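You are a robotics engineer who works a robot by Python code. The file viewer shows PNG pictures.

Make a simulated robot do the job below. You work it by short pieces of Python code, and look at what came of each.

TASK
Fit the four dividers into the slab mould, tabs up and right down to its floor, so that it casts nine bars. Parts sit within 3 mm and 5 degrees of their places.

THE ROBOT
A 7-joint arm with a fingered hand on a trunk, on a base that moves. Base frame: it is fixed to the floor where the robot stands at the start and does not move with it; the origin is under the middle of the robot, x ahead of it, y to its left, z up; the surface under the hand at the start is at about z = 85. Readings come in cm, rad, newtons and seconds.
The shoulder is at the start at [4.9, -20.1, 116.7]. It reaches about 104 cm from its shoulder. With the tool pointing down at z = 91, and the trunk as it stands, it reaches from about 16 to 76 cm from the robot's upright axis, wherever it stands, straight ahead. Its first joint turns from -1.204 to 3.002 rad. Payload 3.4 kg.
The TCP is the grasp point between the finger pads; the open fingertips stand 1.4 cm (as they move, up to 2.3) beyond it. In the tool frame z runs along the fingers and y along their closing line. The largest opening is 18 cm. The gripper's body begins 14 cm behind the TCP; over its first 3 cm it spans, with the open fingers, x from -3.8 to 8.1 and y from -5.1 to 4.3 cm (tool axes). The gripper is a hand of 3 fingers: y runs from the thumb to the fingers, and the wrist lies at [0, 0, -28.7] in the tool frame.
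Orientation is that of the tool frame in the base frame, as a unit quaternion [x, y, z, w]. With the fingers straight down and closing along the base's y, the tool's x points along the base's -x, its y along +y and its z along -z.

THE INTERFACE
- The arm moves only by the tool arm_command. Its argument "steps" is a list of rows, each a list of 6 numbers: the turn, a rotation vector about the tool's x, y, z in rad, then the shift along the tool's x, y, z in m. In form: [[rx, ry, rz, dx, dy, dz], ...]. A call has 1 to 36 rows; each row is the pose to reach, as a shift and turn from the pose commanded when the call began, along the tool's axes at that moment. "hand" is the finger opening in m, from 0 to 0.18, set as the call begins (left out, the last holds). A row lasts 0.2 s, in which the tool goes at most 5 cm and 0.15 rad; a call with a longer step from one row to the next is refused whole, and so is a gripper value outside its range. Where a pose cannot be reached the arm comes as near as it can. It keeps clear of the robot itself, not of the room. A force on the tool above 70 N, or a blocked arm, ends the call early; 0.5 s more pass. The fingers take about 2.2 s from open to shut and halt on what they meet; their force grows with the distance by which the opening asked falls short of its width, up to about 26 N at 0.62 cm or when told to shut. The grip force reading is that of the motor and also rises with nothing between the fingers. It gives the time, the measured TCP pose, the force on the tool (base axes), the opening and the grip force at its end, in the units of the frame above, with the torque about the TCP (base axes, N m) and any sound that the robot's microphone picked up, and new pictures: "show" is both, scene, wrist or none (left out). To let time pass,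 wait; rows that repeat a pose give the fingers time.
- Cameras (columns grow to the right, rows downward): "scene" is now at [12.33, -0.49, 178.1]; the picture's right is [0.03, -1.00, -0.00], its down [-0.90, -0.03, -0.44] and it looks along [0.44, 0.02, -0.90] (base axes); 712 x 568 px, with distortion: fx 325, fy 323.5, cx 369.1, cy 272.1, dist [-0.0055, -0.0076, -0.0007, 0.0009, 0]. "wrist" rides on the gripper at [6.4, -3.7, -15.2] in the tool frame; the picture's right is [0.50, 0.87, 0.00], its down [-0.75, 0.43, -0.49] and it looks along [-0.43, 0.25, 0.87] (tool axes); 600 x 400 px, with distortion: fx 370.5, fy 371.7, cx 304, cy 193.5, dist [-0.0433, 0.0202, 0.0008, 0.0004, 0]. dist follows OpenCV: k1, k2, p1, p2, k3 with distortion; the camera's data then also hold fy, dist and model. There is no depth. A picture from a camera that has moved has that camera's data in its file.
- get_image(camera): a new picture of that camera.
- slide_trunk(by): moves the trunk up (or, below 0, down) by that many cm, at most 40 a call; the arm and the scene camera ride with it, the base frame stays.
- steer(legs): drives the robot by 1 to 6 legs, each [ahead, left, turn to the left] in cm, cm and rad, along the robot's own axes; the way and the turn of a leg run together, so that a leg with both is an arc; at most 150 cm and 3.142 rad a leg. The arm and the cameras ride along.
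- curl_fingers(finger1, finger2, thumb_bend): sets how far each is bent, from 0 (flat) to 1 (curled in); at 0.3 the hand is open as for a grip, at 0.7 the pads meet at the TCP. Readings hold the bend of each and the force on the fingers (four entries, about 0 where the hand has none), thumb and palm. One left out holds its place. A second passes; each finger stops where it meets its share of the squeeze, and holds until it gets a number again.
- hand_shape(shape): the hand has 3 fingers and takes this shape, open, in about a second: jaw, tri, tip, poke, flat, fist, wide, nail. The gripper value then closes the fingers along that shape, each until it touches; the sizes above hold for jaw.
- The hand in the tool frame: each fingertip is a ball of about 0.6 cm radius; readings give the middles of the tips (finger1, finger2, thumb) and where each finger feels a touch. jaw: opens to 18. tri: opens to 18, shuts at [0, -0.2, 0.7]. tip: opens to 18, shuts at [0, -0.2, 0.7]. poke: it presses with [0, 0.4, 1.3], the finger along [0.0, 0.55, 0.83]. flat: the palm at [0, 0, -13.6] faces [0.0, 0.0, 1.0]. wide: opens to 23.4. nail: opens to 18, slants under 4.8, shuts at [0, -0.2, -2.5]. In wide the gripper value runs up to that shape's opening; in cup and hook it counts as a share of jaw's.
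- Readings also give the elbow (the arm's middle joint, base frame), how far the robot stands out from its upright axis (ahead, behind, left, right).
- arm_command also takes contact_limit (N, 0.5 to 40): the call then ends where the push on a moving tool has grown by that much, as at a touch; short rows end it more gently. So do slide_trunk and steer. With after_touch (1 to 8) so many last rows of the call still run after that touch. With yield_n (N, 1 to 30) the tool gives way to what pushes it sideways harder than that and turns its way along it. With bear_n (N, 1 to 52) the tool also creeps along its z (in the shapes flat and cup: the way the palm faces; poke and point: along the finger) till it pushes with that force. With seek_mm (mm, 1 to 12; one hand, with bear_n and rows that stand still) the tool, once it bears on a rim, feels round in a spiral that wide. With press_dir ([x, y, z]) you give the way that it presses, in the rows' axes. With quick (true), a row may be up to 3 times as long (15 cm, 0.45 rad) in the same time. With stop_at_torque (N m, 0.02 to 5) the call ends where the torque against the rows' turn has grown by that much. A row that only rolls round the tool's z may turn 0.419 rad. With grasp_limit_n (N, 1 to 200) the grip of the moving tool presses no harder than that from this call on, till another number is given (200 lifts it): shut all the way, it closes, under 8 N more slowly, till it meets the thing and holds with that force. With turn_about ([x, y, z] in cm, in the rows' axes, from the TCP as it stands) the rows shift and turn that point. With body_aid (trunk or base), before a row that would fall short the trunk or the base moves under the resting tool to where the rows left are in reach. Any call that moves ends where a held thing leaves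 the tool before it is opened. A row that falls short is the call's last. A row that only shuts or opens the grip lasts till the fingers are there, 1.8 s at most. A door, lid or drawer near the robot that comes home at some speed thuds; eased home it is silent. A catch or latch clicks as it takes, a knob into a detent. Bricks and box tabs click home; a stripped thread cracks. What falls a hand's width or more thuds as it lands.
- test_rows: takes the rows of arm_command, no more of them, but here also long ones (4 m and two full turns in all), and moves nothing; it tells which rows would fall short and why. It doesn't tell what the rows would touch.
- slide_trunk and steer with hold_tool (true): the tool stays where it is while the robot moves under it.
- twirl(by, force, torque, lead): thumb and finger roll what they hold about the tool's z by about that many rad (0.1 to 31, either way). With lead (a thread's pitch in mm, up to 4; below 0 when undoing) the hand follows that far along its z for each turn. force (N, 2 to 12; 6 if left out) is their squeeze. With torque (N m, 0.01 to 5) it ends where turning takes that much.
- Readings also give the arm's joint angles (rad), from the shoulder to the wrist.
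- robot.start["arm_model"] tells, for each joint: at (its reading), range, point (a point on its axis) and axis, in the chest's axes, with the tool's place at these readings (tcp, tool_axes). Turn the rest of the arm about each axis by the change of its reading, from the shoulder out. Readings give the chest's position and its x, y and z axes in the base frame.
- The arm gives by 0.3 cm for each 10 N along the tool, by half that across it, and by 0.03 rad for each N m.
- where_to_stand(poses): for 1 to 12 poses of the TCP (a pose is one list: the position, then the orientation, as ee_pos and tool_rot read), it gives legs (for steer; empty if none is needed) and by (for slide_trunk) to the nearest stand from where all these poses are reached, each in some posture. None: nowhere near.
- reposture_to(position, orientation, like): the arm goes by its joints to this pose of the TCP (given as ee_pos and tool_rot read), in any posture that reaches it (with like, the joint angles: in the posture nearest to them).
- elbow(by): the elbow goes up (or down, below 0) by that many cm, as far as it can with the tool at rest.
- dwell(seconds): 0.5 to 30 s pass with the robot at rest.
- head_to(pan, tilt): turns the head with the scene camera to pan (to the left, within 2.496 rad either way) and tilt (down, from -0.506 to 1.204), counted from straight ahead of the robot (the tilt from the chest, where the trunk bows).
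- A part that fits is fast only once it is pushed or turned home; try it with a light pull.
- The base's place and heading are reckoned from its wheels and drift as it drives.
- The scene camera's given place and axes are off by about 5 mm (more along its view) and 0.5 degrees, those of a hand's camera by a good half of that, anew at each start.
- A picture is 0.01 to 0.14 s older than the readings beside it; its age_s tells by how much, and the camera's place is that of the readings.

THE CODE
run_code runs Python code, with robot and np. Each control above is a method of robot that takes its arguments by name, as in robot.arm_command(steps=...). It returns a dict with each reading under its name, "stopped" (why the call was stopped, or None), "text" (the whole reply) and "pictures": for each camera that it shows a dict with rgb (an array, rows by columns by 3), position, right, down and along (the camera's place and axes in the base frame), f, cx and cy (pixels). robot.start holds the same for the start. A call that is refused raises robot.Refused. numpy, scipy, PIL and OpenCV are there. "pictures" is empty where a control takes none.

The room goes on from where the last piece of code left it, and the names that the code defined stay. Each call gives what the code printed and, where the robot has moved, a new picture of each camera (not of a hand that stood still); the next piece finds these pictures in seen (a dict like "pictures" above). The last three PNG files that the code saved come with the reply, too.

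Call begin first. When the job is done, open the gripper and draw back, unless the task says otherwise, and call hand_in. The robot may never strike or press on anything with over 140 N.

Request:
begin()

```text
The code runs in /workdir/runs/start0.
time: 0.0
ee_pos: [41.88, -18.31, 114.1]
tool_rot: [0.0, 1.0, 0.001, 0.0]
contact_force: [-0.1, -0.2, 0.3]
wrist_torque: [0.01, -0.01, 0.0]
finger_gap: 18.0
gripper_force: 0.0
shape: jaw
bend: [0.3, 0.3, 0.3]
finger forces: [0.0, 0.0, 0.1, 0.1, 0.0, 0.0]
fingertips: [[8.31, 4.78, 0.69], [-8.32, 4.86, 0.79], [0.05, -9.51, 0.65]]
joint angles: [-0.091, 2.567, 0.417, 1.908, -0.62, 1.339, 2.112]
elbow: [13.84, -40.02, 148.53]
trunk travel left (down, up): [-27.5, 26.7]
robot x, y, heading: [0.25, -0.09, -0.002]
stands out: [51.2, 25.6, 23.9, 48.9]
chest position: [3.28, -0.44, 116.83]
chest axes: [[0.9952, 0.0004, -0.0982], [0.0, 1.0, 0.004], [0.0982, -0.004, 0.9952]]
head pan, tilt: [0.035, 1.108]
at 0 s; pictures: scene, wrist
```

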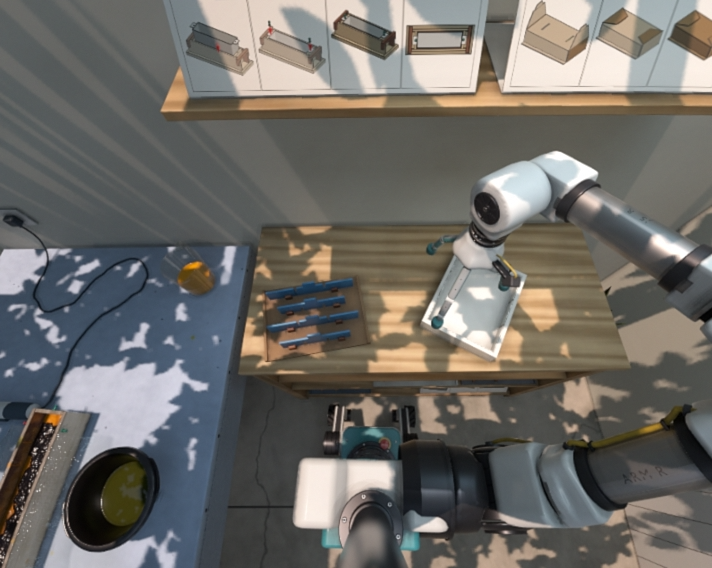

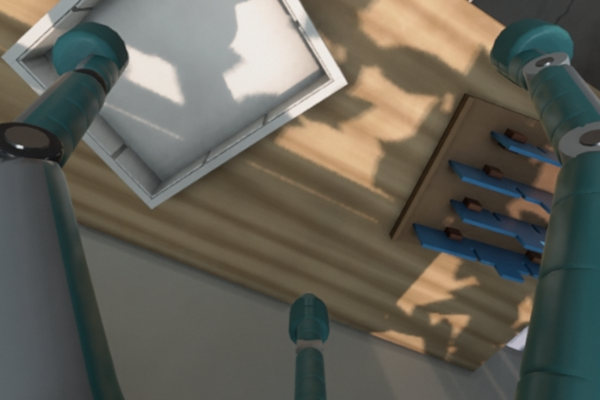

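```python
from PIL import Image
import cv2, os
s=robot.start
print(s.keys())
for k,v in s.items():
    if k not in('pictures','text'): print(k,v)
for k,p in s['pictures'].items():
    print(k,{a:b for a,b in p.items() if a!='rgb'})
im=s['pictures']['scene']['rgb']
def crop(im,x0,y0,x1,y1,sc,name):
    Image.fromarray(im[y0:y1,x0:x1]).resize(((x1-x0)*sc,(y1-y0)*sc),Image.BICUBIC).save(name)
crop(im,250,260,390,380,7,'a.png')
crop(im,400,230,550,380,6,'b.png')
crop(im,150,0,712,130,2,'c.png')
```

```text
dict_keys(['stopped', 'text', 'time', 'ee_pos', 'tool_rot', 'contact_force', 'wrist_torque', 'finger_gap', 'gripper_force', 'shape', 'bend', 'finger forces', 'fingertips', 'joint angles', 'elbow', 'trunk travel left (down, up)', 'robot x, y, heading', 'stands out', 'chest position', 'chest axes', 'head pan, tilt', 'pictures', 'arm_model'])
stopped None
time 0.0
ee_pos [41.88, -18.31, 114.1]
tool_rot [0.0, 1.0, 0.001, 0.0]
contact_force [-0.1, -0.2, 0.3]
wrist_torque [0.01, -0.01, 0.0]
finger_gap 18.0
gripper_force 0.0
shape jaw
bend [0.3, 0.3, 0.3]
finger forces [0.0, 0.0, 0.1, 0.1, 0.0, 0.0]
fingertips [[8.31, 4.78, 0.69], [-8.32, 4.86, 0.79], [0.05, -9.51, 0.65]]
joint angles [-0.091, 2.567, 0.417, 1.908, -0.62, 1.339, 2.112]
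elbow [13.84, -40.02, 148.53]
trunk travel left (down, up) [-27.5, 26.7]
robot x, y, heading [0.25, -0.09, -0.002]
stands out [51.2, 25.6, 23.9, 48.9]
chest position [3.28, -0.44, 116.83]
chest axes [[0.9952, 0.0004, -0.0982], [0.0, 1.0, 0.004], [0.0982, -0.004, 0.9952]]
head pan, tilt [0.035, 1.108]
arm_model {'at': [-0.09076, 2.5672, 0.41644, 1.90817, -0.62029, 1.33937, 2.11185], 'range': [[-1.15192, 2.96706], [-0.40143, 2.56563], [-2.56563, 2.56563], [0.03491, 2.51327], [-2.86234, 2.86234], [-2.00713, 2.00713], [-3.00197, 3.00197]], 'point': [[1.71, -12.13, 0.09], [1.7, -19.63, 0.12], [2.56, -25.86, 9.8], [7.53, -39.32, 32.82], [18.45, -34.92, 33.82], [35.67, -17.17, 29.86], [36.22, -17.2, 24.39]], 'axis': [[-0.0004, -1.0, 0.004], [-0.9961, 0.0007, 0.0882], [0.0739, -0.5401, 0.8384], [-0.3587, 0.77, 0.5276], [0.8536, 0.4993, -0.1483], [-0.5114, 0.8574, -0.0569], [0.0996, -0.0066, -0.995]], 'slides': [False, False, False, False, False, False, False], 'tcp': [38.54, -17.36, 1.28], 'tool_axes': [[-0.995, 0.0005, -0.0997], [0.0012, 1.0, -0.0065], [0.0996, -0.0066, -0.995]]}
scene {'position': array([ 12.33,  -0.49, 178.1 ]), 'right': array([ 0.0345, -0.9994, -0.0041]), 'down': array([-0.8954, -0.0291, -0.4444]), 'along': array([ 0.444 ,  0.019 , -0.8958]), 'f': 325.0, 'cx': 369.1, 'cy': 272.1, 'fy': 323.5, 'dist': array([-0.0055, -0.0076, -0.0007,  0.0009,  0.    ]), 'model': 'radial', 'age_s': 0.05}
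wrist {'position': array([ 35.56, -22.  , 129.37]), 'right': array([-0.4993,  0.8664,  0.002 ]), 'down': array([0.7542, 0.4336, 0.493 ]), 'along': array([ 0.4263,  0.2477, -0.87  ]), 'f': 370.5, 'cx': 304.0, 'cy': 193.5, 'fy': 371.7, 'dist': array([-0.0433,  0.0202,  0.0008,  0.0004,  0.    ]), 'model': 'radial', 'age_s': 0.048}
at 0 s; pictures: a.png, b.png, c.png
```

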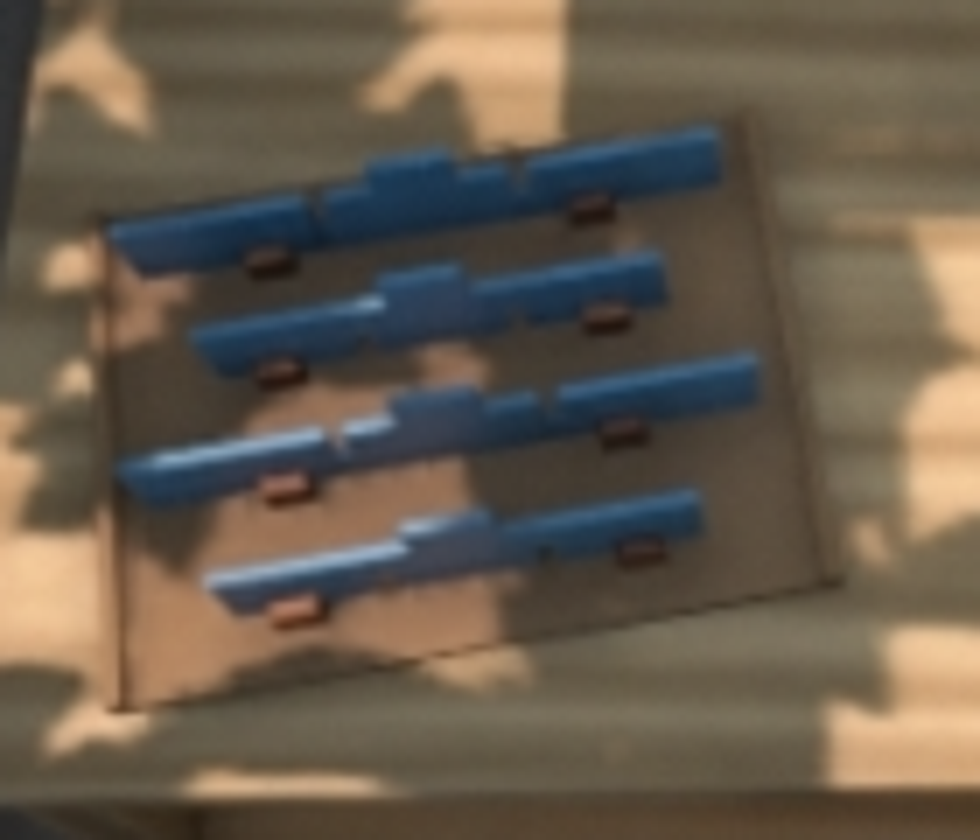

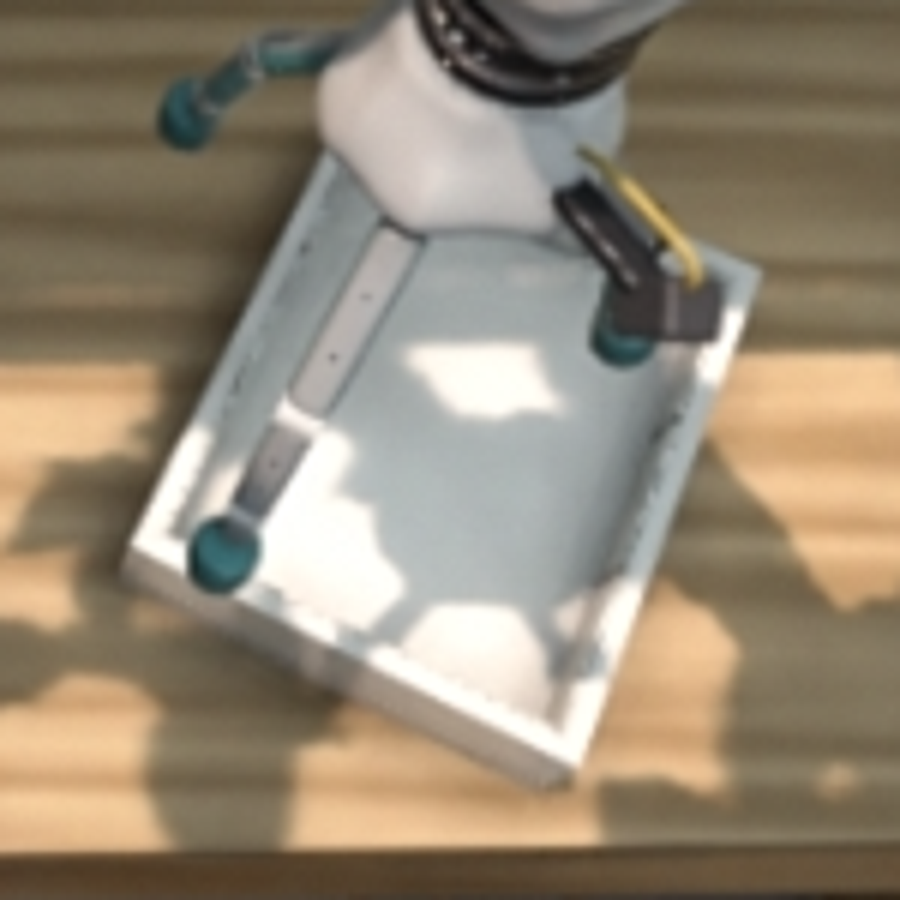

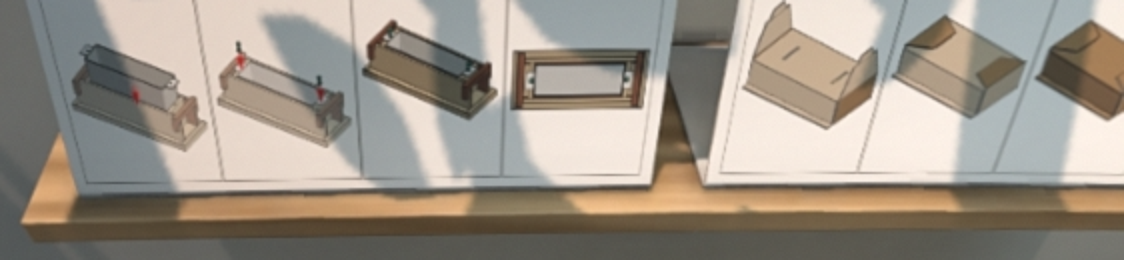

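```python
from scipy.spatial.transform import Rotation as Rot
import pickle, time
def unit(v): v=np.array(v,float); return v/np.linalg.norm(v)
def camR(p): 
    R=np.array([p['right'],p['down'],p['along']]).T
    u,_,vt=np.linalg.svd(R); return u@vt
def K(p): return np.array([[p['f'],0,p['cx']],[0,p['fy'],p['cy']],[0,0,1.]])
def ray(p,uv):
    x=cv2.undistortPoints(np.array([[uv]],float),K(p),np.array(p['dist'],float))[0,0]
    return unit(camR(p)@np.array([x[0],x[1],1]))
def hit(p,uv,z):
    d=ray(p,uv); o=np.array(p['position']); return o+d*(z-o[2])/d[2]
def proj(p,P):
    P=np.atleast_2d(np.array(P,float)); X=(P-np.array(p['position']))@camR(p)
    x=X[:,0]/X[:,2]; y=X[:,1]/X[:,2]; k1,k2,p1,p2,k3=p['dist']; r2=x*x+y*y
    f=1+k1*r2+k2*r2**2+k3*r2**3
    xd=x*f+2*p1*x*y+p2*(r2+2*x*x); yd=y*f+p1*(r2+2*y*y)+2*p2*x*y
    return np.c_[p['f']*xd+p['cx'],p['fy']*yd+p['cy']]
def tri(obs):
    A=np.zeros((3,3));b=np.zeros(3)
    for p,uv in obs:
        d=ray(p,uv);M=np.eye(3)-np.outer(d,d);A+=M;b+=M@np.array(p['position'])
    X=np.linalg.solve(A,b)
    return X,[np.round(proj(p,X)[0]-uv,1) for p,uv in obs]
np.set_printoptions(precision=3,suppress=True,linewidth=150)
S0=s['pictures']['scene'];W0=s['pictures']['wrist']
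for n,uv in dict(tl=(262,227),tr=(575,225),bl=(240,374),br=(630,367),rack1=(264,291),rack2=(356,276),rack3=(370,343),rack4=(266,361)).items(): print(n,hit(S0,uv,85))
for n,uv in dict(m1=(421,321),m2=(496,357),m3=(527,275)).items(): print(n,hit(S0,uv,90))
print(tri([(S0,(421.5,321)),(W0,(347,82))]))
print(tri([(S0,(527,275)),(W0,(2,57))]))
print(tri([(S0,(356,276)),(W0,(391,238))]))
print(tri([(S0,(370,343)),(W0,(466,95))]))
print(tri([(S0,(352.5,278.5)),(W0,(414,225))]))
for z in (110,120,130,140): print(z,hit(S0,(163,112),z),hit(S0,(600,110),z))
```

```text
tl [74.679 38.979 85.   ]
tr [ 78.919 -68.724  85.   ]
bl [25.573 36.245 85.   ]
br [ 31.015 -72.486  85.   ]
rack1 [50.8 34.  85. ]
rack2 [56.948  5.6   85.   ]
rack3 [35.548  0.437 85.   ]
rack4 [29.388 29.617 85.   ]
m1 [ 41.046 -13.744  90.   ]
m2 [ 31.619 -33.425  90.   ]
m3 [ 56.542 -46.111  90.   ]
(array([ 40.856, -13.754,  90.734]), [array([-0.1, -0.2]), array([ 0. , -0.5])])
(array([ 58.386, -48.051,  86.261]), [array([0. , 0.1]), array([-0. ,  0.3])])
(array([57.252,  5.611, 84.859]), [array([ 0. , -0.7]), array([ 0.7, -1.3])])
(array([35.589,  0.498, 85.399]), [array([-0.2, -0.5]), array([ 0.2, -1.3])])
(array([54.258,  6.429, 86.553]), [array([0.2, 3. ]), array([-2.6,  6.2])])
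110 [100.303  67.68  110.   ] [105.155 -69.156 110.   ]
120 [ 87.385  57.67  120.   ] [ 91.524 -59.073 120.   ]
130 [ 74.467  47.66  130.   ] [ 77.894 -48.99  130.   ]
140 [ 61.548  37.649 140.   ] [ 64.263 -38.907 140.   ]
at 0 s; pictures: none, as the robot has not moved
```

```python
last=s
LOG=[]
def brief(r,extra=()):
    ks=['stopped','time','ee_pos','tool_rot','contact_force','wrist_torque','finger_gap','gripper_force']+list(extra)
    print(' | '.join(f"{k}={r.get(k)}" for k in ks))
def pose(r=None):
    r=r or last
    return np.array(r['ee_pos'],float),Rot.from_quat(r['tool_rot'])
def Rdown(yaw_deg):
    # tool down; yaw 0: tool y along base +y; positive yaw turns counter-clockwise from above
    return Rot.from_euler('z',yaw_deg,degrees=True)*Rot.from_quat([0,1,0,0])
def rows_to(P,R,P0,R0,step=3.0,astep=0.10,nmin=1):
    d=R0.inv().apply(np.array(P,float)-P0); rv=(R0.inv()*R).as_rotvec()
    n=int(max(nmin,np.ceil(np.linalg.norm(d)/step),np.ceil(np.linalg.norm(rv)/astep)))
    return [list(rv*i/n)+list(d*i/n/100) for i in range(1,n+1)]
def cmd(**kw):
    global last
    last=robot.arm_command(**kw); return last
def goto(P,R,step=3.0,astep=0.10,show=None,quiet=False,**kw):
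    while True:
        P0,R0=pose()
        rows=rows_to(P,R,P0,R0,step,astep)
        more=len(rows)>36
        a=dict(steps=[[float(x) for x in r] for r in rows[:36]],**kw)
        if show and not more: a['show']=show
        r=cmd(**a)
        if r['stopped'] or not more: break
    if not quiet: brief(r)
    return r
def test(P,R):
    P0,R0=pose()
    rows=rows_to(P,R,P0,R0,5,0.15)[:36]
    print(robot.test_rows(steps=[[float(x) for x in r] for r in rows])['text'])
V={}
def snap(name,cam='wrist'):
    r=robot.get_image(camera=cam); p=r['pictures'][cam]; p['ee']=pose(); V[name]=p; return p
def save(p,name,sc=2,box=None):
    im=p['rgb'] if isinstance(p,dict) else p
    if box is None: box=(0,0,im.shape[1],im.shape[0])
    crop(im,*box,sc,name)
V['S0']=S0;V['W0']=W0
test([48,-31,114],Rdown(-25))
test([48,-31,114],Rdown(65))
test([48,-31,114],Rdown(-115))
test([48,-31,114],Rdown(155))
test([43,17,110],Rdown(-77))
test([43,17,110],Rdown(103))
```

```text
every row is in reach
fingertips at the last pose, as now bent (base frame): [[42.4, -23.0, 113.4], [57.5, -30.0, 113.4], [43.8, -39.6, 113.4]]
every row is in reach
fingertips at the last pose, as now bent (base frame): [[40.0, -36.3, 113.4], [47.1, -21.3, 113.4], [56.6, -34.9, 113.4]]
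would fall short: row 9, 10, 11, 12, 13, 14 (row 9: joint 2, 7 at its end (1 is at the shoulder); short by 0.9 cm and 0.157 rad; another posture of the arm reaches the last pose; with body_aid the robot looks for a place from which the rows are in reach)
fingertips at the last pose, as now bent (base frame): [[55.8, -25.4, 113.4], [48.7, -40.4, 113.4], [39.2, -26.8, 113.4]]
every row is in reach
fingertips at the last pose, as now bent (base frame): [[53.4, -38.7, 113.4], [38.4, -31.7, 113.4], [52.0, -22.2, 113.4]]
would fall short: row 4, 5, 6, 7, 8, 9 (row 4: joint 2, 7 at its end (1 is at the shoulder); short by 4.1 cm and 0.157 rad; another posture of the arm reaches the last pose; with body_aid the robot looks for a place from which the rows are in reach)
fingertips at the last pose, as now bent (base frame): [[45.7, 26.3, 109.3], [49.5, 10.1, 109.3], [33.6, 15.0, 109.3]]
would fall short: row 5, 6, 7, 8, 9, 10, 11, 12 (row 5: joint 2 at its end (1 is at the shoulder); short by 0.8 cm and 0.035 rad; another posture of the arm reaches the last pose; with body_aid the robot looks for a place from which the rows are in reach)
fingertips at the last pose, as now bent (base frame): [[40.1, 8.0, 109.3], [36.4, 24.2, 109.3], [52.3, 19.3, 109.3]]
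at 0 s; pictures: scene, wrist
```

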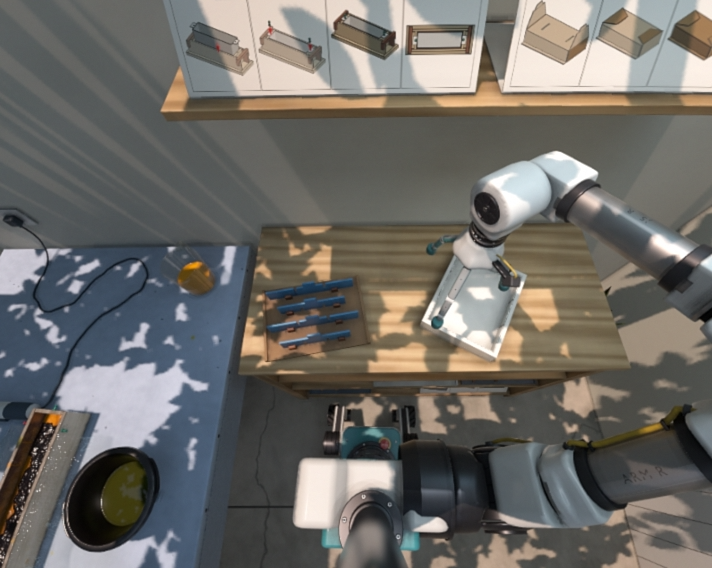

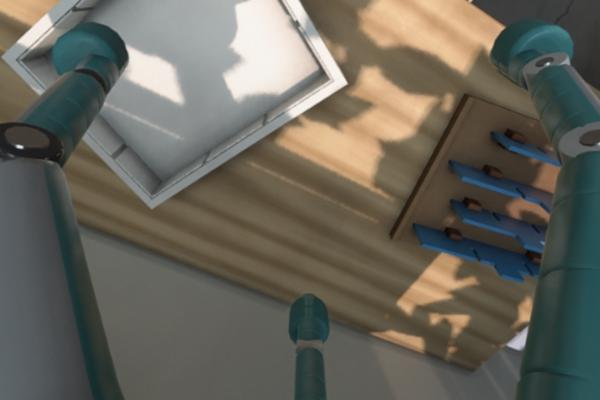

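```python
CP=np.array([6.4,-3.7,-15.2]);CA=unit([-0.43,0.25,0.87])
def lookpose(T,R,dist):
    return np.array(T,float)-R.apply(CP+CA*dist)
T=[49,-31,88]
for nm,yaw in (('m0',0),):
    R=Rdown(yaw);P=lookpose(T,R,38);print(P)
    goto(P,R); p=snap(nm); save(p,nm+'.png')
print(last['joint angles'],last['elbow'])
```

```text
[ 39.095 -36.78  105.789]
stopped=None | time=2.7 | ee_pos=[38.98, -36.82, 105.63] | tool_rot=[0.0, 1.0, 0.001, 0.0] | contact_force=[0.3, -0.2, -0.2] | wrist_torque=[-0.02, -0.03, -0.01] | finger_gap=18.0 | gripper_force=0.0
[0.087, 2.007, 0.201, 1.963, -1.101, 1.569, 2.011] [8.22, -54.9, 133.55]
at 3 s; pictures: scene, wrist, m0.png
```

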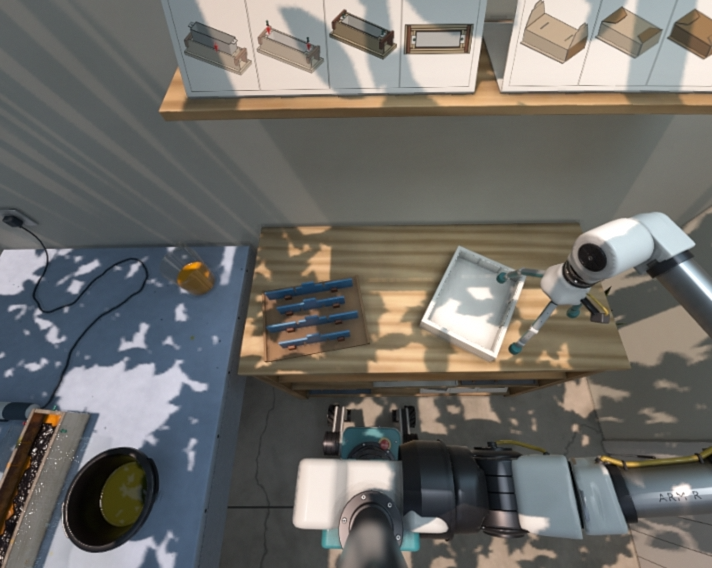

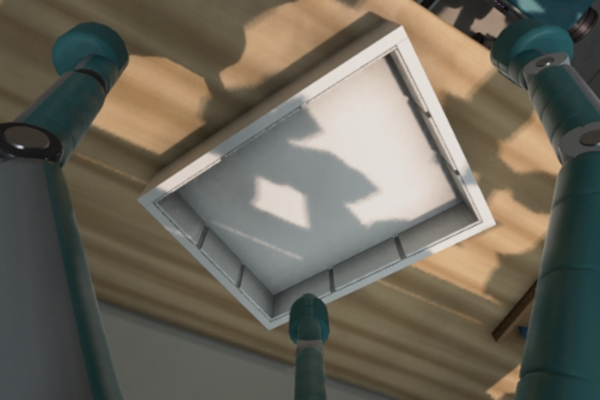

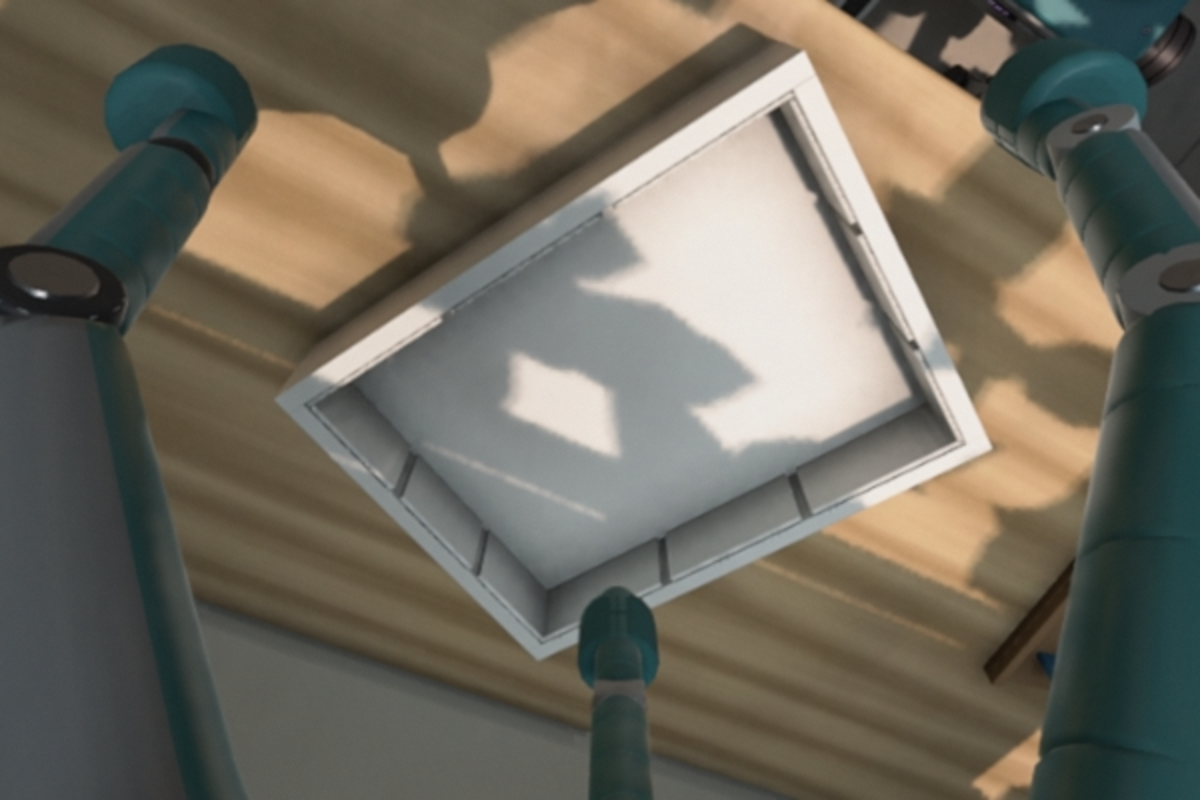

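```python
for uv in [(180,68),(163,112),(167,120),(484,45)]:
    d=ray(S0,uv);o=S0['position']
    print(uv,[o+d*(x-o[0])/d[0] for x in (60,70,80)])
V['S1']=seen['scene']
for nm,yaw in (('m1',60),):
    R=Rdown(yaw);P=lookpose(T,R,36);print(P)
    goto(P,R); p=snap(nm); save(p,nm+'.png')
print(last['joint angles'],last['elbow'])
```

```text
(180, 68) [array([ 60.   ,  29.498, 148.776]), array([ 70.   ,  35.789, 142.624]), array([ 80.   ,  42.08 , 136.473])]
(163, 112) [array([ 60.   ,  36.45 , 141.199]), array([ 70.   ,  44.199, 133.458]), array([ 80.   ,  51.948, 125.717])]
(167, 120) [array([ 60.   ,  36.651, 139.601]), array([ 70.   ,  44.443, 131.525]), array([ 80.   ,  52.234, 123.449])]
(484, 45) [array([ 60.   , -14.296, 152.497]), array([ 70.   , -17.193, 147.127]), array([ 80.   , -20.089, 141.756])]
[ 49.05  -41.475 104.053]
stopped=None | time=5.5 | ee_pos=[49.02, -41.43, 104.23] | tool_rot=[-0.499, 0.867, 0.002, -0.001] | contact_force=[0.3, -0.1, 0.0] | wrist_torque=[0.0, 0.0, 0.0] | finger_gap=18.0 | gripper_force=0.1
[-0.29, 2.091, 0.398, 1.627, -1.098, 1.511, 0.768] [15.26, -52.86, 134.27]
at 6 s; pictures: scene, wrist, m1.png
```

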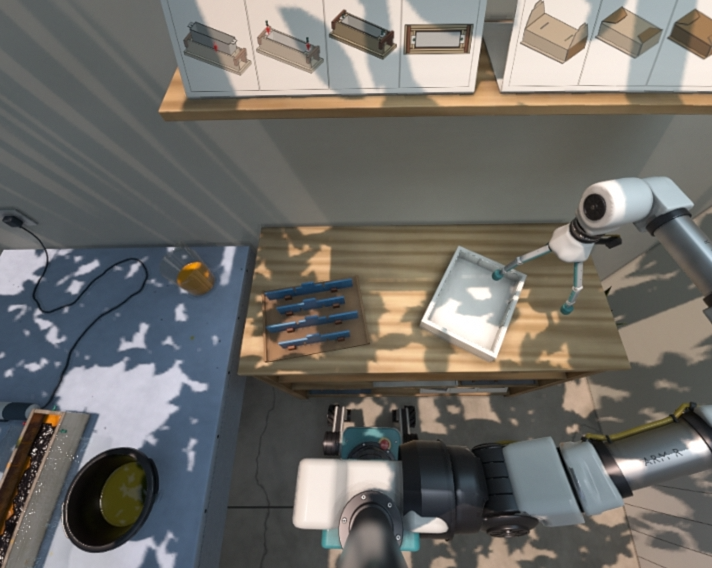

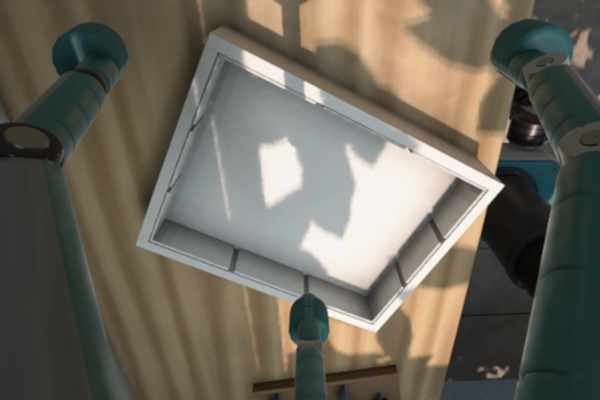

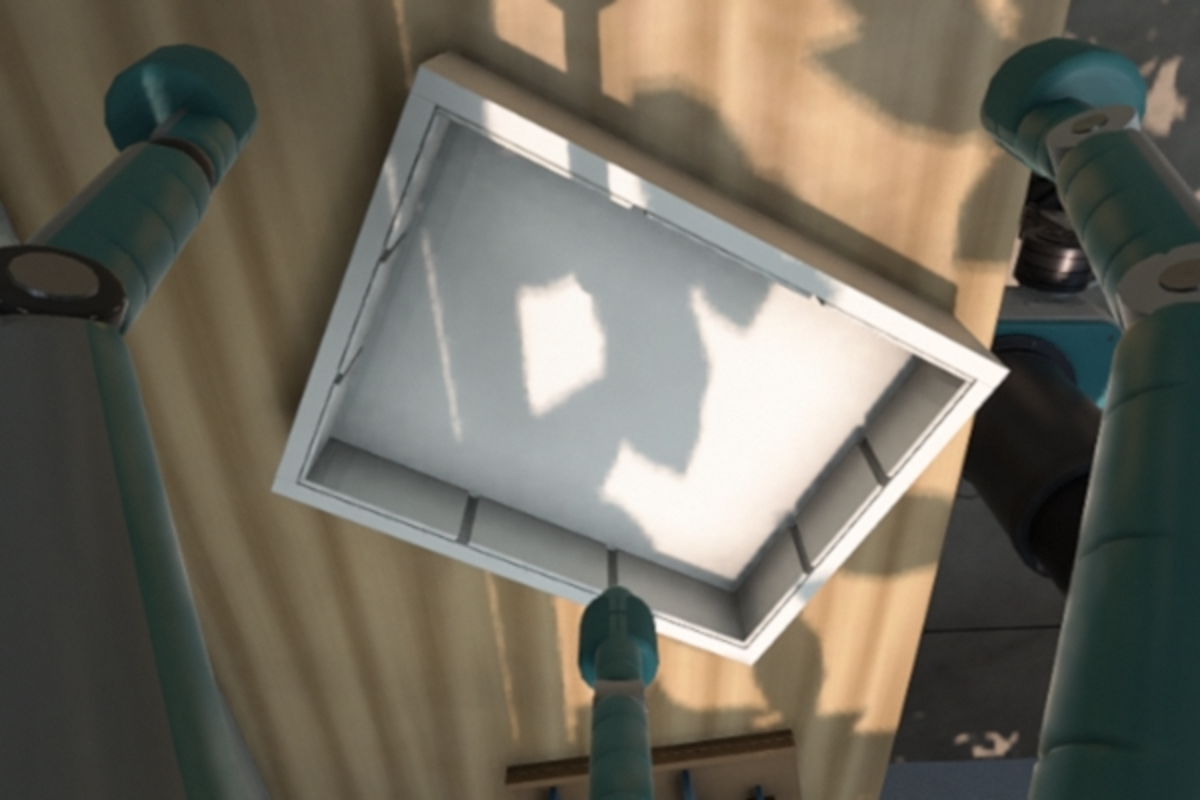

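```python
for nm,yaw,TT,dist in (('m2',110,[46,-31,88],33),('m3',20,[49,-31,88],31),('m4',-35,[49,-31,88],34)):
    R=Rdown(yaw);P=lookpose(TT,R,dist);print(P)
    goto(P,R); p=snap(nm); save(p,nm+'.png')
    print(last['joint angles'],last['elbow'],last['chest position'])
```

```text
[ 52.913 -36.741 101.448]
stopped=None | time=8.0 | ee_pos=[52.87, -36.73, 101.49] | tool_rot=[0.82, -0.572, 0.002, 0.003] | contact_force=[0.6, -0.2, 0.4] | wrist_torque=[0.0, 0.01, -0.02] | finger_gap=18.0 | gripper_force=0.0
[-0.52, 2.171, 0.56, 1.593, -1.1, 1.431, -0.023] [20.69, -50.88, 134.26] [3.2, -0.52, 116.97]
[ 43.894 -37.151  99.712]
stopped=None | time=12.3 | ee_pos=[43.99, -37.06, 99.71] | tool_rot=[-0.173, 0.985, -0.001, 0.002] | contact_force=[0.8, -0.4, -0.4] | wrist_torque=[0.0, 0.02, 0.01] | finger_gap=18.0 | gripper_force=0.1
[-0.183, 2.047, 0.274, 1.89, -1.15, 1.396, 1.641] [12.96, -54.17, 133.59] [3.14, -0.61, 116.77]
[ 39.55  -30.22  102.317]
stopped=None | time=14.8 | ee_pos=[39.6, -30.37, 102.31] | tool_rot=[0.3, 0.954, 0.001, 0.001] | contact_force=[0.2, -0.2, -1.4] | wrist_torque=[-0.01, -0.01, -0.03] | finger_gap=18.0 | gripper_force=0.0
[-0.047, 2.213, 0.187, 2.073, -0.998, 1.283, 2.707] [11.0, -50.46, 139.32] [3.17, -0.57, 116.8]
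at 15 s; pictures: scene, wrist, m2.png, m3.png, m4.png
```

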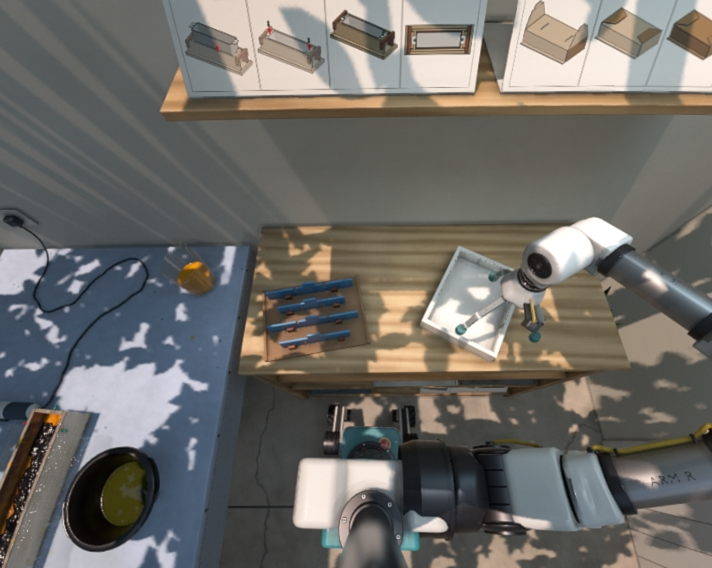

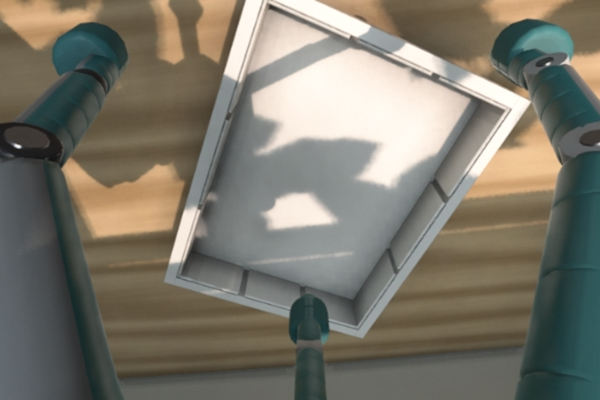

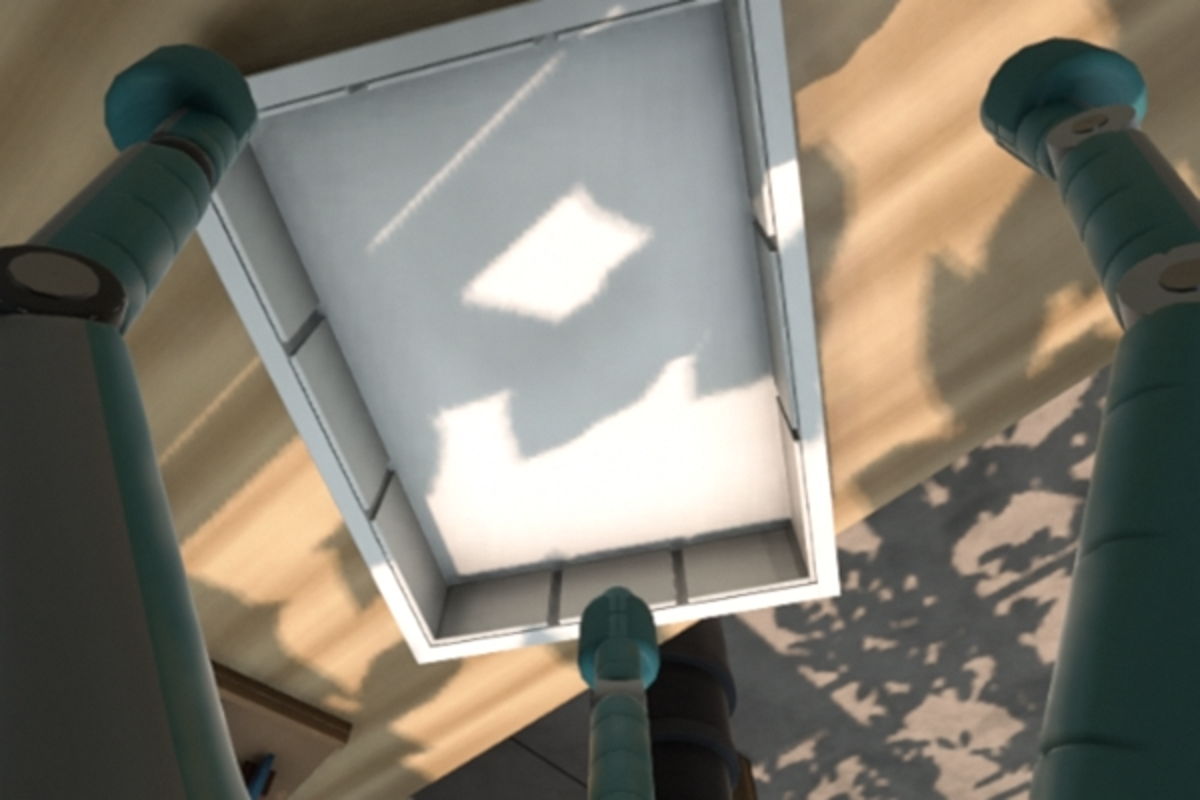

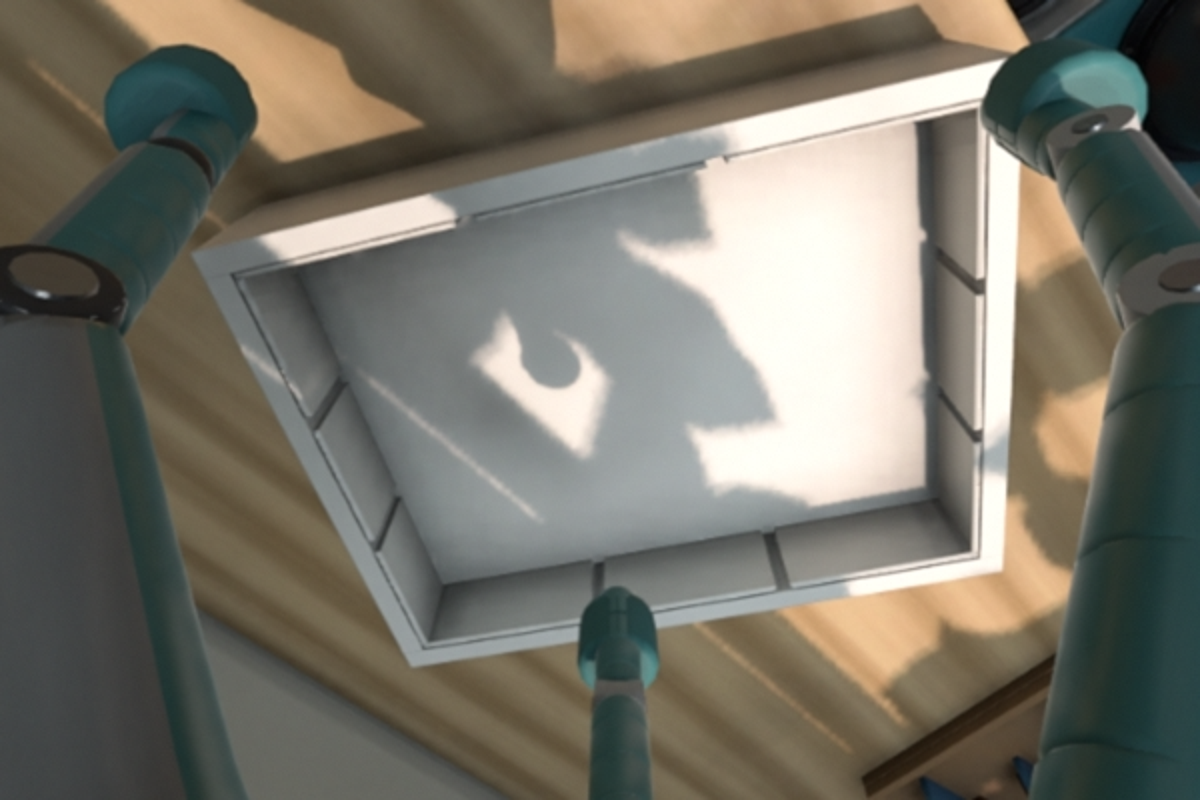

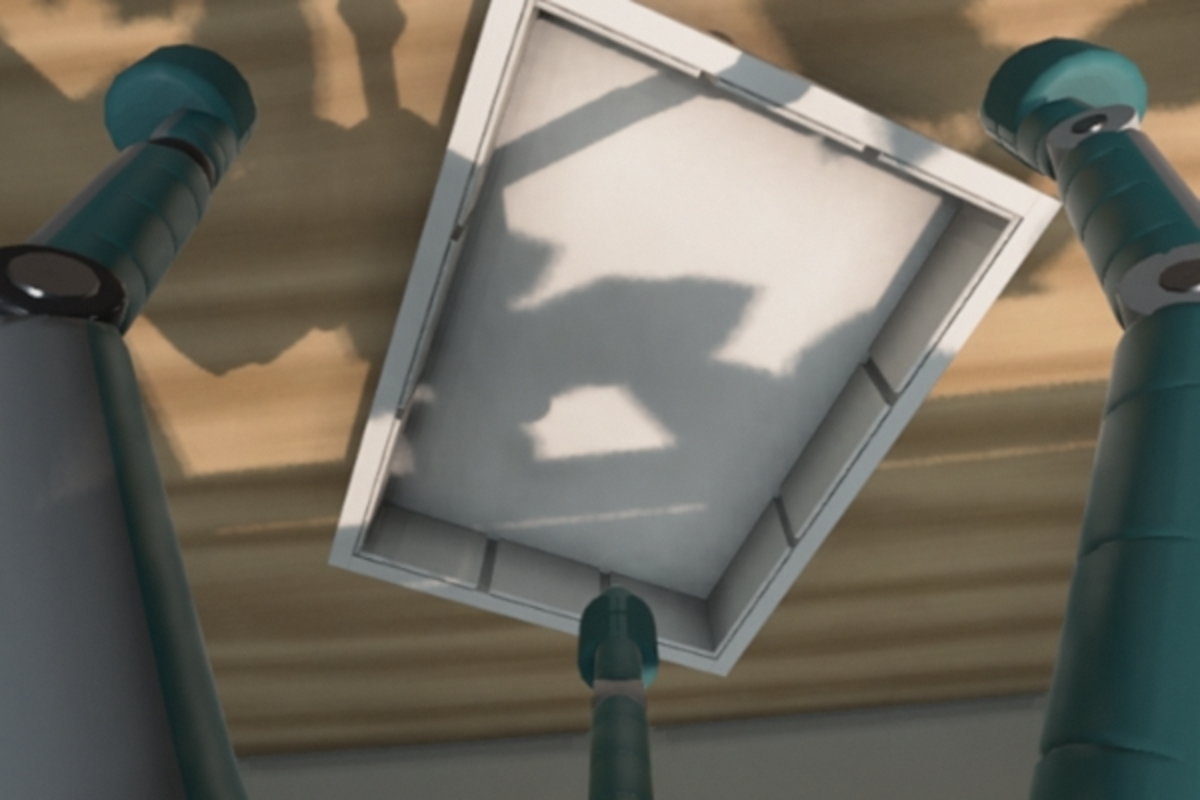

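```python
from scipy.optimize import least_squares
obs={'m0':dict(B=(805,50),A=(993,448),D=(540,660),C=(276,400),b=(793,93),a=(963,444),d=(543,641),c=(307,405)),
'm1':dict(C=(419,66),B=(1009,371),A=(752,665),D=(273,490),c=(437,107),b=(975,380),a=(746,648),d=(299,484)),
'm2':dict(A=(420,663),B=(839,595),a=(430,645),b=(817,582)),
'm3':dict(C=(192,254),D=(412,667),A=(1002,570),c=(232,275),d=(423,648),a=(979,557)),
'm4':dict(A=(1061,204),D=(725,676),C=(329,563),a=(1020,219),d=(718,659),c=(352,554)),
'W0':dict(A=(694,164),D=(304,419),C=(3,114))}
def px(uv,sc=2): return (np.array(uv,float))/sc-0.5
for c in 'ABCDabcd':
    X,e=tri([(V[k],px(o[c])) for k,o in obs.items() if c in o]); print(c,X,np.array(e).tolist())
for k in ['m0','m1','m2','m3','m4']:
    p=V[k];P,R=p['ee']
    print(k,R.inv().apply(p['position']-P),R.inv().apply(p['along']),R.inv().apply(p['right']),p['age_s'])
```

```text
A [ 40.881 -13.729  90.56 ] [[-0.7, -0.5], [-1.1, 0.3], [-1.5, 2.3], [-0.5, 0.9], [-3.9, -3.0], [0.4, -0.0]]
B [ 31.048 -32.985  90.558] [[-1.1, -1.6], [-1.4, -0.4], [-0.7, 1.7]]
C [ 56.057 -45.527  90.425] [[-0.5, -0.3], [-2.0, 1.7], [0.5, 0.9], [-2.2, -0.6], [1.2, -0.3]]
D [ 65.806 -26.226  90.45 ] [[-0.4, 0.3], [-1.7, 1.5], [0.1, 0.6], [-1.2, -1.2], [0.9, -1.0]]
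a [ 41.388 -15.073  90.479] [[0.5, -0.8], [-1.6, 0.2], [-1.0, 2.3], [-1.3, 0.9], [-3.2, -2.7]]
b [ 32.518 -32.552  90.606] [[-1.9, -2.1], [-1.3, -0.4], [-1.3, 2.2]]
c [ 55.511 -44.117  90.495] [[-0.4, -0.4], [-1.7, 1.4], [1.1, 0.5], [-1.4, -0.8]]
d [ 64.424 -26.652  90.346] [[0.3, 0.9], [-1.5, 0.3], [1.2, 0.7], [-1.9, -1.9]]
m0 [  6.32   -3.759 -15.318] [-0.424  0.246  0.871] [ 0.499  0.866 -0.001] 0.016
m1 [  6.222  -3.606 -15.408] [-0.425  0.247  0.871] [ 0.5    0.866 -0.001] 0.026
m2 [  6.327  -3.786 -15.238] [-0.427  0.247  0.87 ] [ 0.5    0.866 -0.001] 0.044
m3 [  6.351  -3.686 -15.283] [-0.427  0.246  0.87 ] [0.5   0.866 0.   ] 0.028
m4 [  6.45   -3.587 -15.237] [-0.425  0.248  0.87 ] [ 0.5    0.866 -0.002] 0.029
at 15 s; pictures: none, as the robot has not moved
```

```python
def corr(p,m):
    q=dict(p);Rc=camR(p)
    R2=Rc@Rot.from_rotvec(m[:3]).as_matrix()
    q['position']=np.array(p['position'])+Rc@m[3:6]
    q['right'],q['down'],q['along']=R2[:,0],R2[:,1],R2[:,2]
    return q
def mould_pt(g,u,v,z):
    c,s_=np.cos(g[2]),np.sin(g[2]); return np.array([g[0]+c*u-s_*v,g[1]+s_*u+c*v,z])
sg=dict(A=(-1,1),B=(-1,-1),C=(1,-1),D=(1,1))
def res(x):
    g=x[:3];L,W,z,l,w=x[3:8];m=x[8:14];r=[]
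    for k,o in obs.items():
        q=corr(V[k],m)
        for c,uv in o.items():
            a,b=sg[c.upper()]
            X=mould_pt(g,a*(L if c.isupper() else l)/2,b*(W if c.isupper() else w)/2,z)
            r+=list(proj(q,X)[0]-px(uv))
    return np.r_[r,m[:3]/0.01*0.5,m[3:]/0.4*0.5]
x0=np.r_[48.4,-29.6,np.radians(-26.7),28,21.7,90.5,26,19.7,np.zeros(6)]
f=least_squares(res,x0);print(f.x,np.degrees(f.x[2]),np.std(f.fun));print(np.round(f.fun,1))
X0=f.x.copy()
```

```text
[ 48.608 -29.723  -0.48   27.713  21.441  91.034  25.57   19.371  -0.005  -0.006   0.007  -0.04    0.101  -0.181] -27.49711369557253 0.656558956431197
[ 0.8  0.6  0.6  0.3  0.  -0.   0.4 -0.2  0.1 -0.5  1.7 -0.1  0.8  1.   0.7 -0.1 -0.3 -0.5 -0.6 -0.9 -0.4 -0.8 -0.9 -0.2 -0.4 -0.6 -0.4 -1.  -0.5
 -0.7 -0.5 -0.8 -0.2  0.4  0.6 -0.1  0.7  0.8 -0.   0.3  0.2  0.7  0.1  0.2  0.2  1.4  1.   0.5  1.2  0.9 -0.4  1.5 -1.  -0.7 -0.6 -0.3 -1.1  0.3
 -0.8 -0.3 -1.3 -0.5  0.3  0.1 -0.   1.  -0.1 -1.3  0.1 -0.4 -0.3 -0.3  0.4 -0.1  0.1 -0.2]
at 15 s; pictures: none, as the robot has not moved
```

```python
goto([42,-25,104],Rdown(40))
print(last['joint angles'],last['elbow'])
for P in ([43,17,104],[51,19,92],[36,15,92],[36,15,100]):
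    print(P); test(P,Rdown(102))
ps=[list(P)+list(Rdown(y).as_quat()) for P,y in (([51,19,92],102),([36,15,92],102),([36,15,102],102),([51,19,102],102),([48,-29,92],152.5),([48,-29,100],152.5),([48,-29,92],62.5))]
print(robot.where_to_stand(poses=[[float(x) for x in p] for p in ps])['text'])
```

```text
stopped=None | time=18.2 | ee_pos=[41.76, -24.92, 104.13] | tool_rot=[-0.343, 0.939, 0.002, -0.002] | contact_force=[-0.4, -0.6, -0.8] | wrist_torque=[0.0, 0.01, -0.01] | finger_gap=18.0 | gripper_force=0.2
[-0.3, 2.232, 0.529, 2.011, -1.0, 1.365, 1.553] [17.08, -49.42, 138.8]
[43, 17, 104]
would fall short: row 5, 6, 7, 8, 9 (row 5: joint 2 at its end (1 is at the shoulder); short by 2.0 cm and 0.052 rad; another posture of the arm reaches the last pose; with body_aid the robot looks for a place from which the rows are in reach)
fingertips at the last pose, as now bent (base frame): [[40.4, 8.0, 103.2], [37.0, 24.2, 103.1], [52.8, 19.0, 103.2]]
[51, 19, 92]
would fall short: row 5, 6, 7, 8, 9, 10 (row 5: joint 1, 2 at its end (1 is at the shoulder); short by 1.2 cm and 0.035 rad; another posture of the arm reaches the last pose; with body_aid the robot looks for a place from which the rows are in reach)
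fingertips at the last pose, as now bent (base frame): [[48.4, 9.9, 91.2], [45.0, 26.2, 91.1], [60.8, 21.0, 91.2]]
[36, 15, 92]
would fall short: row 5, 6, 7, 8, 9 (row 5: joint 1, 2 at its end (1 is at the shoulder); short by 0.3 cm and 0.0 rad; another posture of the arm reaches the last pose; with body_aid the robot looks for a place from which the rows are in reach)
fingertips at the last pose, as now bent (base frame): [[33.4, 6.0, 91.1], [30.0, 22.2, 91.1], [45.8, 17.1, 91.2]]
[36, 15, 100]
would fall short: row 5, 6, 7, 8, 9 (row 5: joint 2 at its end (1 is at the shoulder); short by 0.3 cm and 0.017 rad; another posture of the arm reaches the last pose; with body_aid the robot looks for a place from which the rows are in reach)
fingertips at the last pose, as now bent (base frame): [[33.4, 6.0, 99.1], [30.0, 22.3, 99.1], [45.8, 17.1, 99.2]]
legs: []
by: 0.0
at 18 s; pictures: scene, wrist
```

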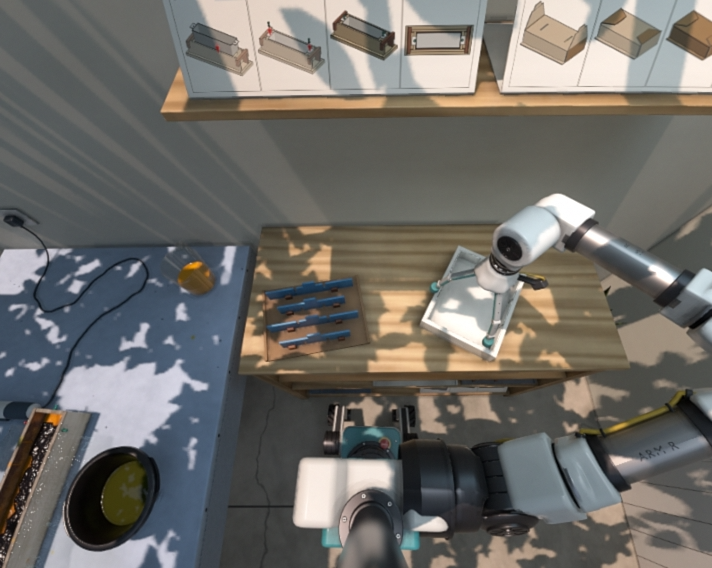

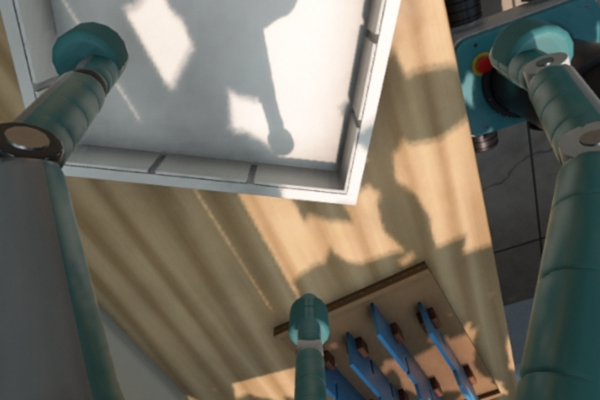

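```python
AM=s['arm_model']
q_at=np.array(AM['at']);rng=np.array(AM['range']);pts=np.array(AM['point']);axs=np.array([unit(a) for a in AM['axis']])
def fk(q,chestP,chestA):
    R=np.eye(3);t=np.zeros(3);J=[]
    for i in range(7):
        J.append(R@pts[i]+t)
        Ri=Rot.from_rotvec(axs[i]*(q[i]-q_at[i])).as_matrix()
        t=t+R@(pts[i]-Ri@pts[i]);R=R@Ri
    C=np.array(chestA).T
    P=C@(R@np.array(AM['tcp'])+t)+chestP
    return P,Rot.from_matrix(C@R@np.array(AM['tool_axes']).T),np.array([C@j+chestP for j in J])
cp=np.array(last['chest position']);ca=last['chest axes']
P,R,J=fk(last['joint angles'],cp,ca);print(P,R.as_quat(),J)
def ik(P,R,q0,cp,ca,w=1e-3):
    def f(q):
        p,r,_=fk(q,cp,ca);return np.r_[(p-P)/10,(R.inv()*r).as_rotvec(),w*(q-q0)]
    o=least_squares(f,np.clip(q0,rng[:,0]+0.051,rng[:,1]-0.051),bounds=(rng[:,0]+0.05,rng[:,1]-0.05));return o.x,np.linalg.norm(o.fun[:6])
rs=np.random.RandomState(0)
for dz in (0,12,24):
    print('dz',dz)
    for P in ([51,19,93],[36,15,100]):
        sol=[]
        for i in range(14):
            q0=np.array(last['joint angles'])+rs.randn(7)*0.7
            q,e=ik(np.array(P,float),Rdown(102),q0,cp+[0,0,dz],ca)
            if e<0.002: sol.append(np.r_[q,fk(q,cp+[0,0,dz],ca)[2][3]])
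        print(P);print(np.round(np.array(sorted(sol,key=lambda a:a[-1])),2))
```

```text
[ 41.612 -24.362 104.332] [-0.343  0.939 -0.    -0.002] [[  4.831 -12.6   116.875]
 [  4.824 -20.1   116.872]
 [  7.558 -29.214 123.408]
 [ 16.962 -49.496 138.773]
 [ 27.579 -44.355 138.093]
 [ 41.722 -24.309 133.057]
 [ 41.701 -24.313 127.559]]
dz 0
[51, 19, 93]
[]
[36, 15, 100]
[[  1.6    0.    -1.19   1.71  -1.59   1.96   1.48  43.31 -17.3  115.4 ]
 [  1.6    0.    -1.19   1.71  -1.59   1.96   1.48  43.31 -17.3  115.4 ]
 [  1.75   0.05  -1.34   1.71  -1.46   1.79   1.47  43.24 -19.02 120.66]]
dz 12
[51, 19, 93]
[[  1.38  -0.04  -1.34   1.22  -1.92   1.69   1.    41.78 -15.39 118.71]]
[36, 15, 100]
[[  1.3    0.03  -1.22   1.77  -1.88   1.96   1.41  41.27 -18.06 116.25]
 [  1.3    0.03  -1.22   1.77  -1.88   1.96   1.41  41.27 -18.06 116.26]
 [  1.46   0.06  -1.37   1.77  -1.74   1.79   1.46  42.73 -19.32 121.53]]
dz 24
[51, 19, 93]
[[  0.94  -0.13  -0.96   1.17  -2.52   1.77   0.74  34.43 -12.59 117.24]
 [  0.95  -0.12  -0.98   1.16  -2.5    1.76   0.75  34.69 -12.75 117.52]
 [  1.08  -0.08  -1.19   1.13  -2.28   1.65   0.85  37.32 -14.11 120.87]
 [  1.27  -0.06  -1.49   1.1   -1.97   1.48   0.95  40.17 -14.76 126.25]
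 [  1.29  -0.06  -1.53   1.09  -1.93   1.46   0.96  40.45 -14.74 126.96]
 [  1.31  -0.06  -1.57   1.09  -1.9    1.43   0.96  40.71 -14.7  127.66]
 [  1.36  -0.06  -1.65   1.09  -1.82   1.38   0.98  41.22 -14.52 129.21]]
[36, 15, 100]
[[  0.97   0.05  -1.18   1.75  -2.25   1.96   1.22  35.32 -18.92 117.2 ]
 [  0.97   0.05  -1.18   1.75  -2.25   1.96   1.22  35.32 -18.92 117.2 ]
 [  1.05   0.07  -1.26   1.74  -2.16   1.88   1.27  36.98 -19.57 119.49]
 [  1.16   0.08  -1.37   1.73  -2.05   1.78   1.34  38.94 -20.14 122.78]
 [  1.28   0.09  -1.49   1.72  -1.95   1.67   1.39  40.67 -20.36 126.5 ]]
at 18 s; pictures: none, as the robot has not moved
```

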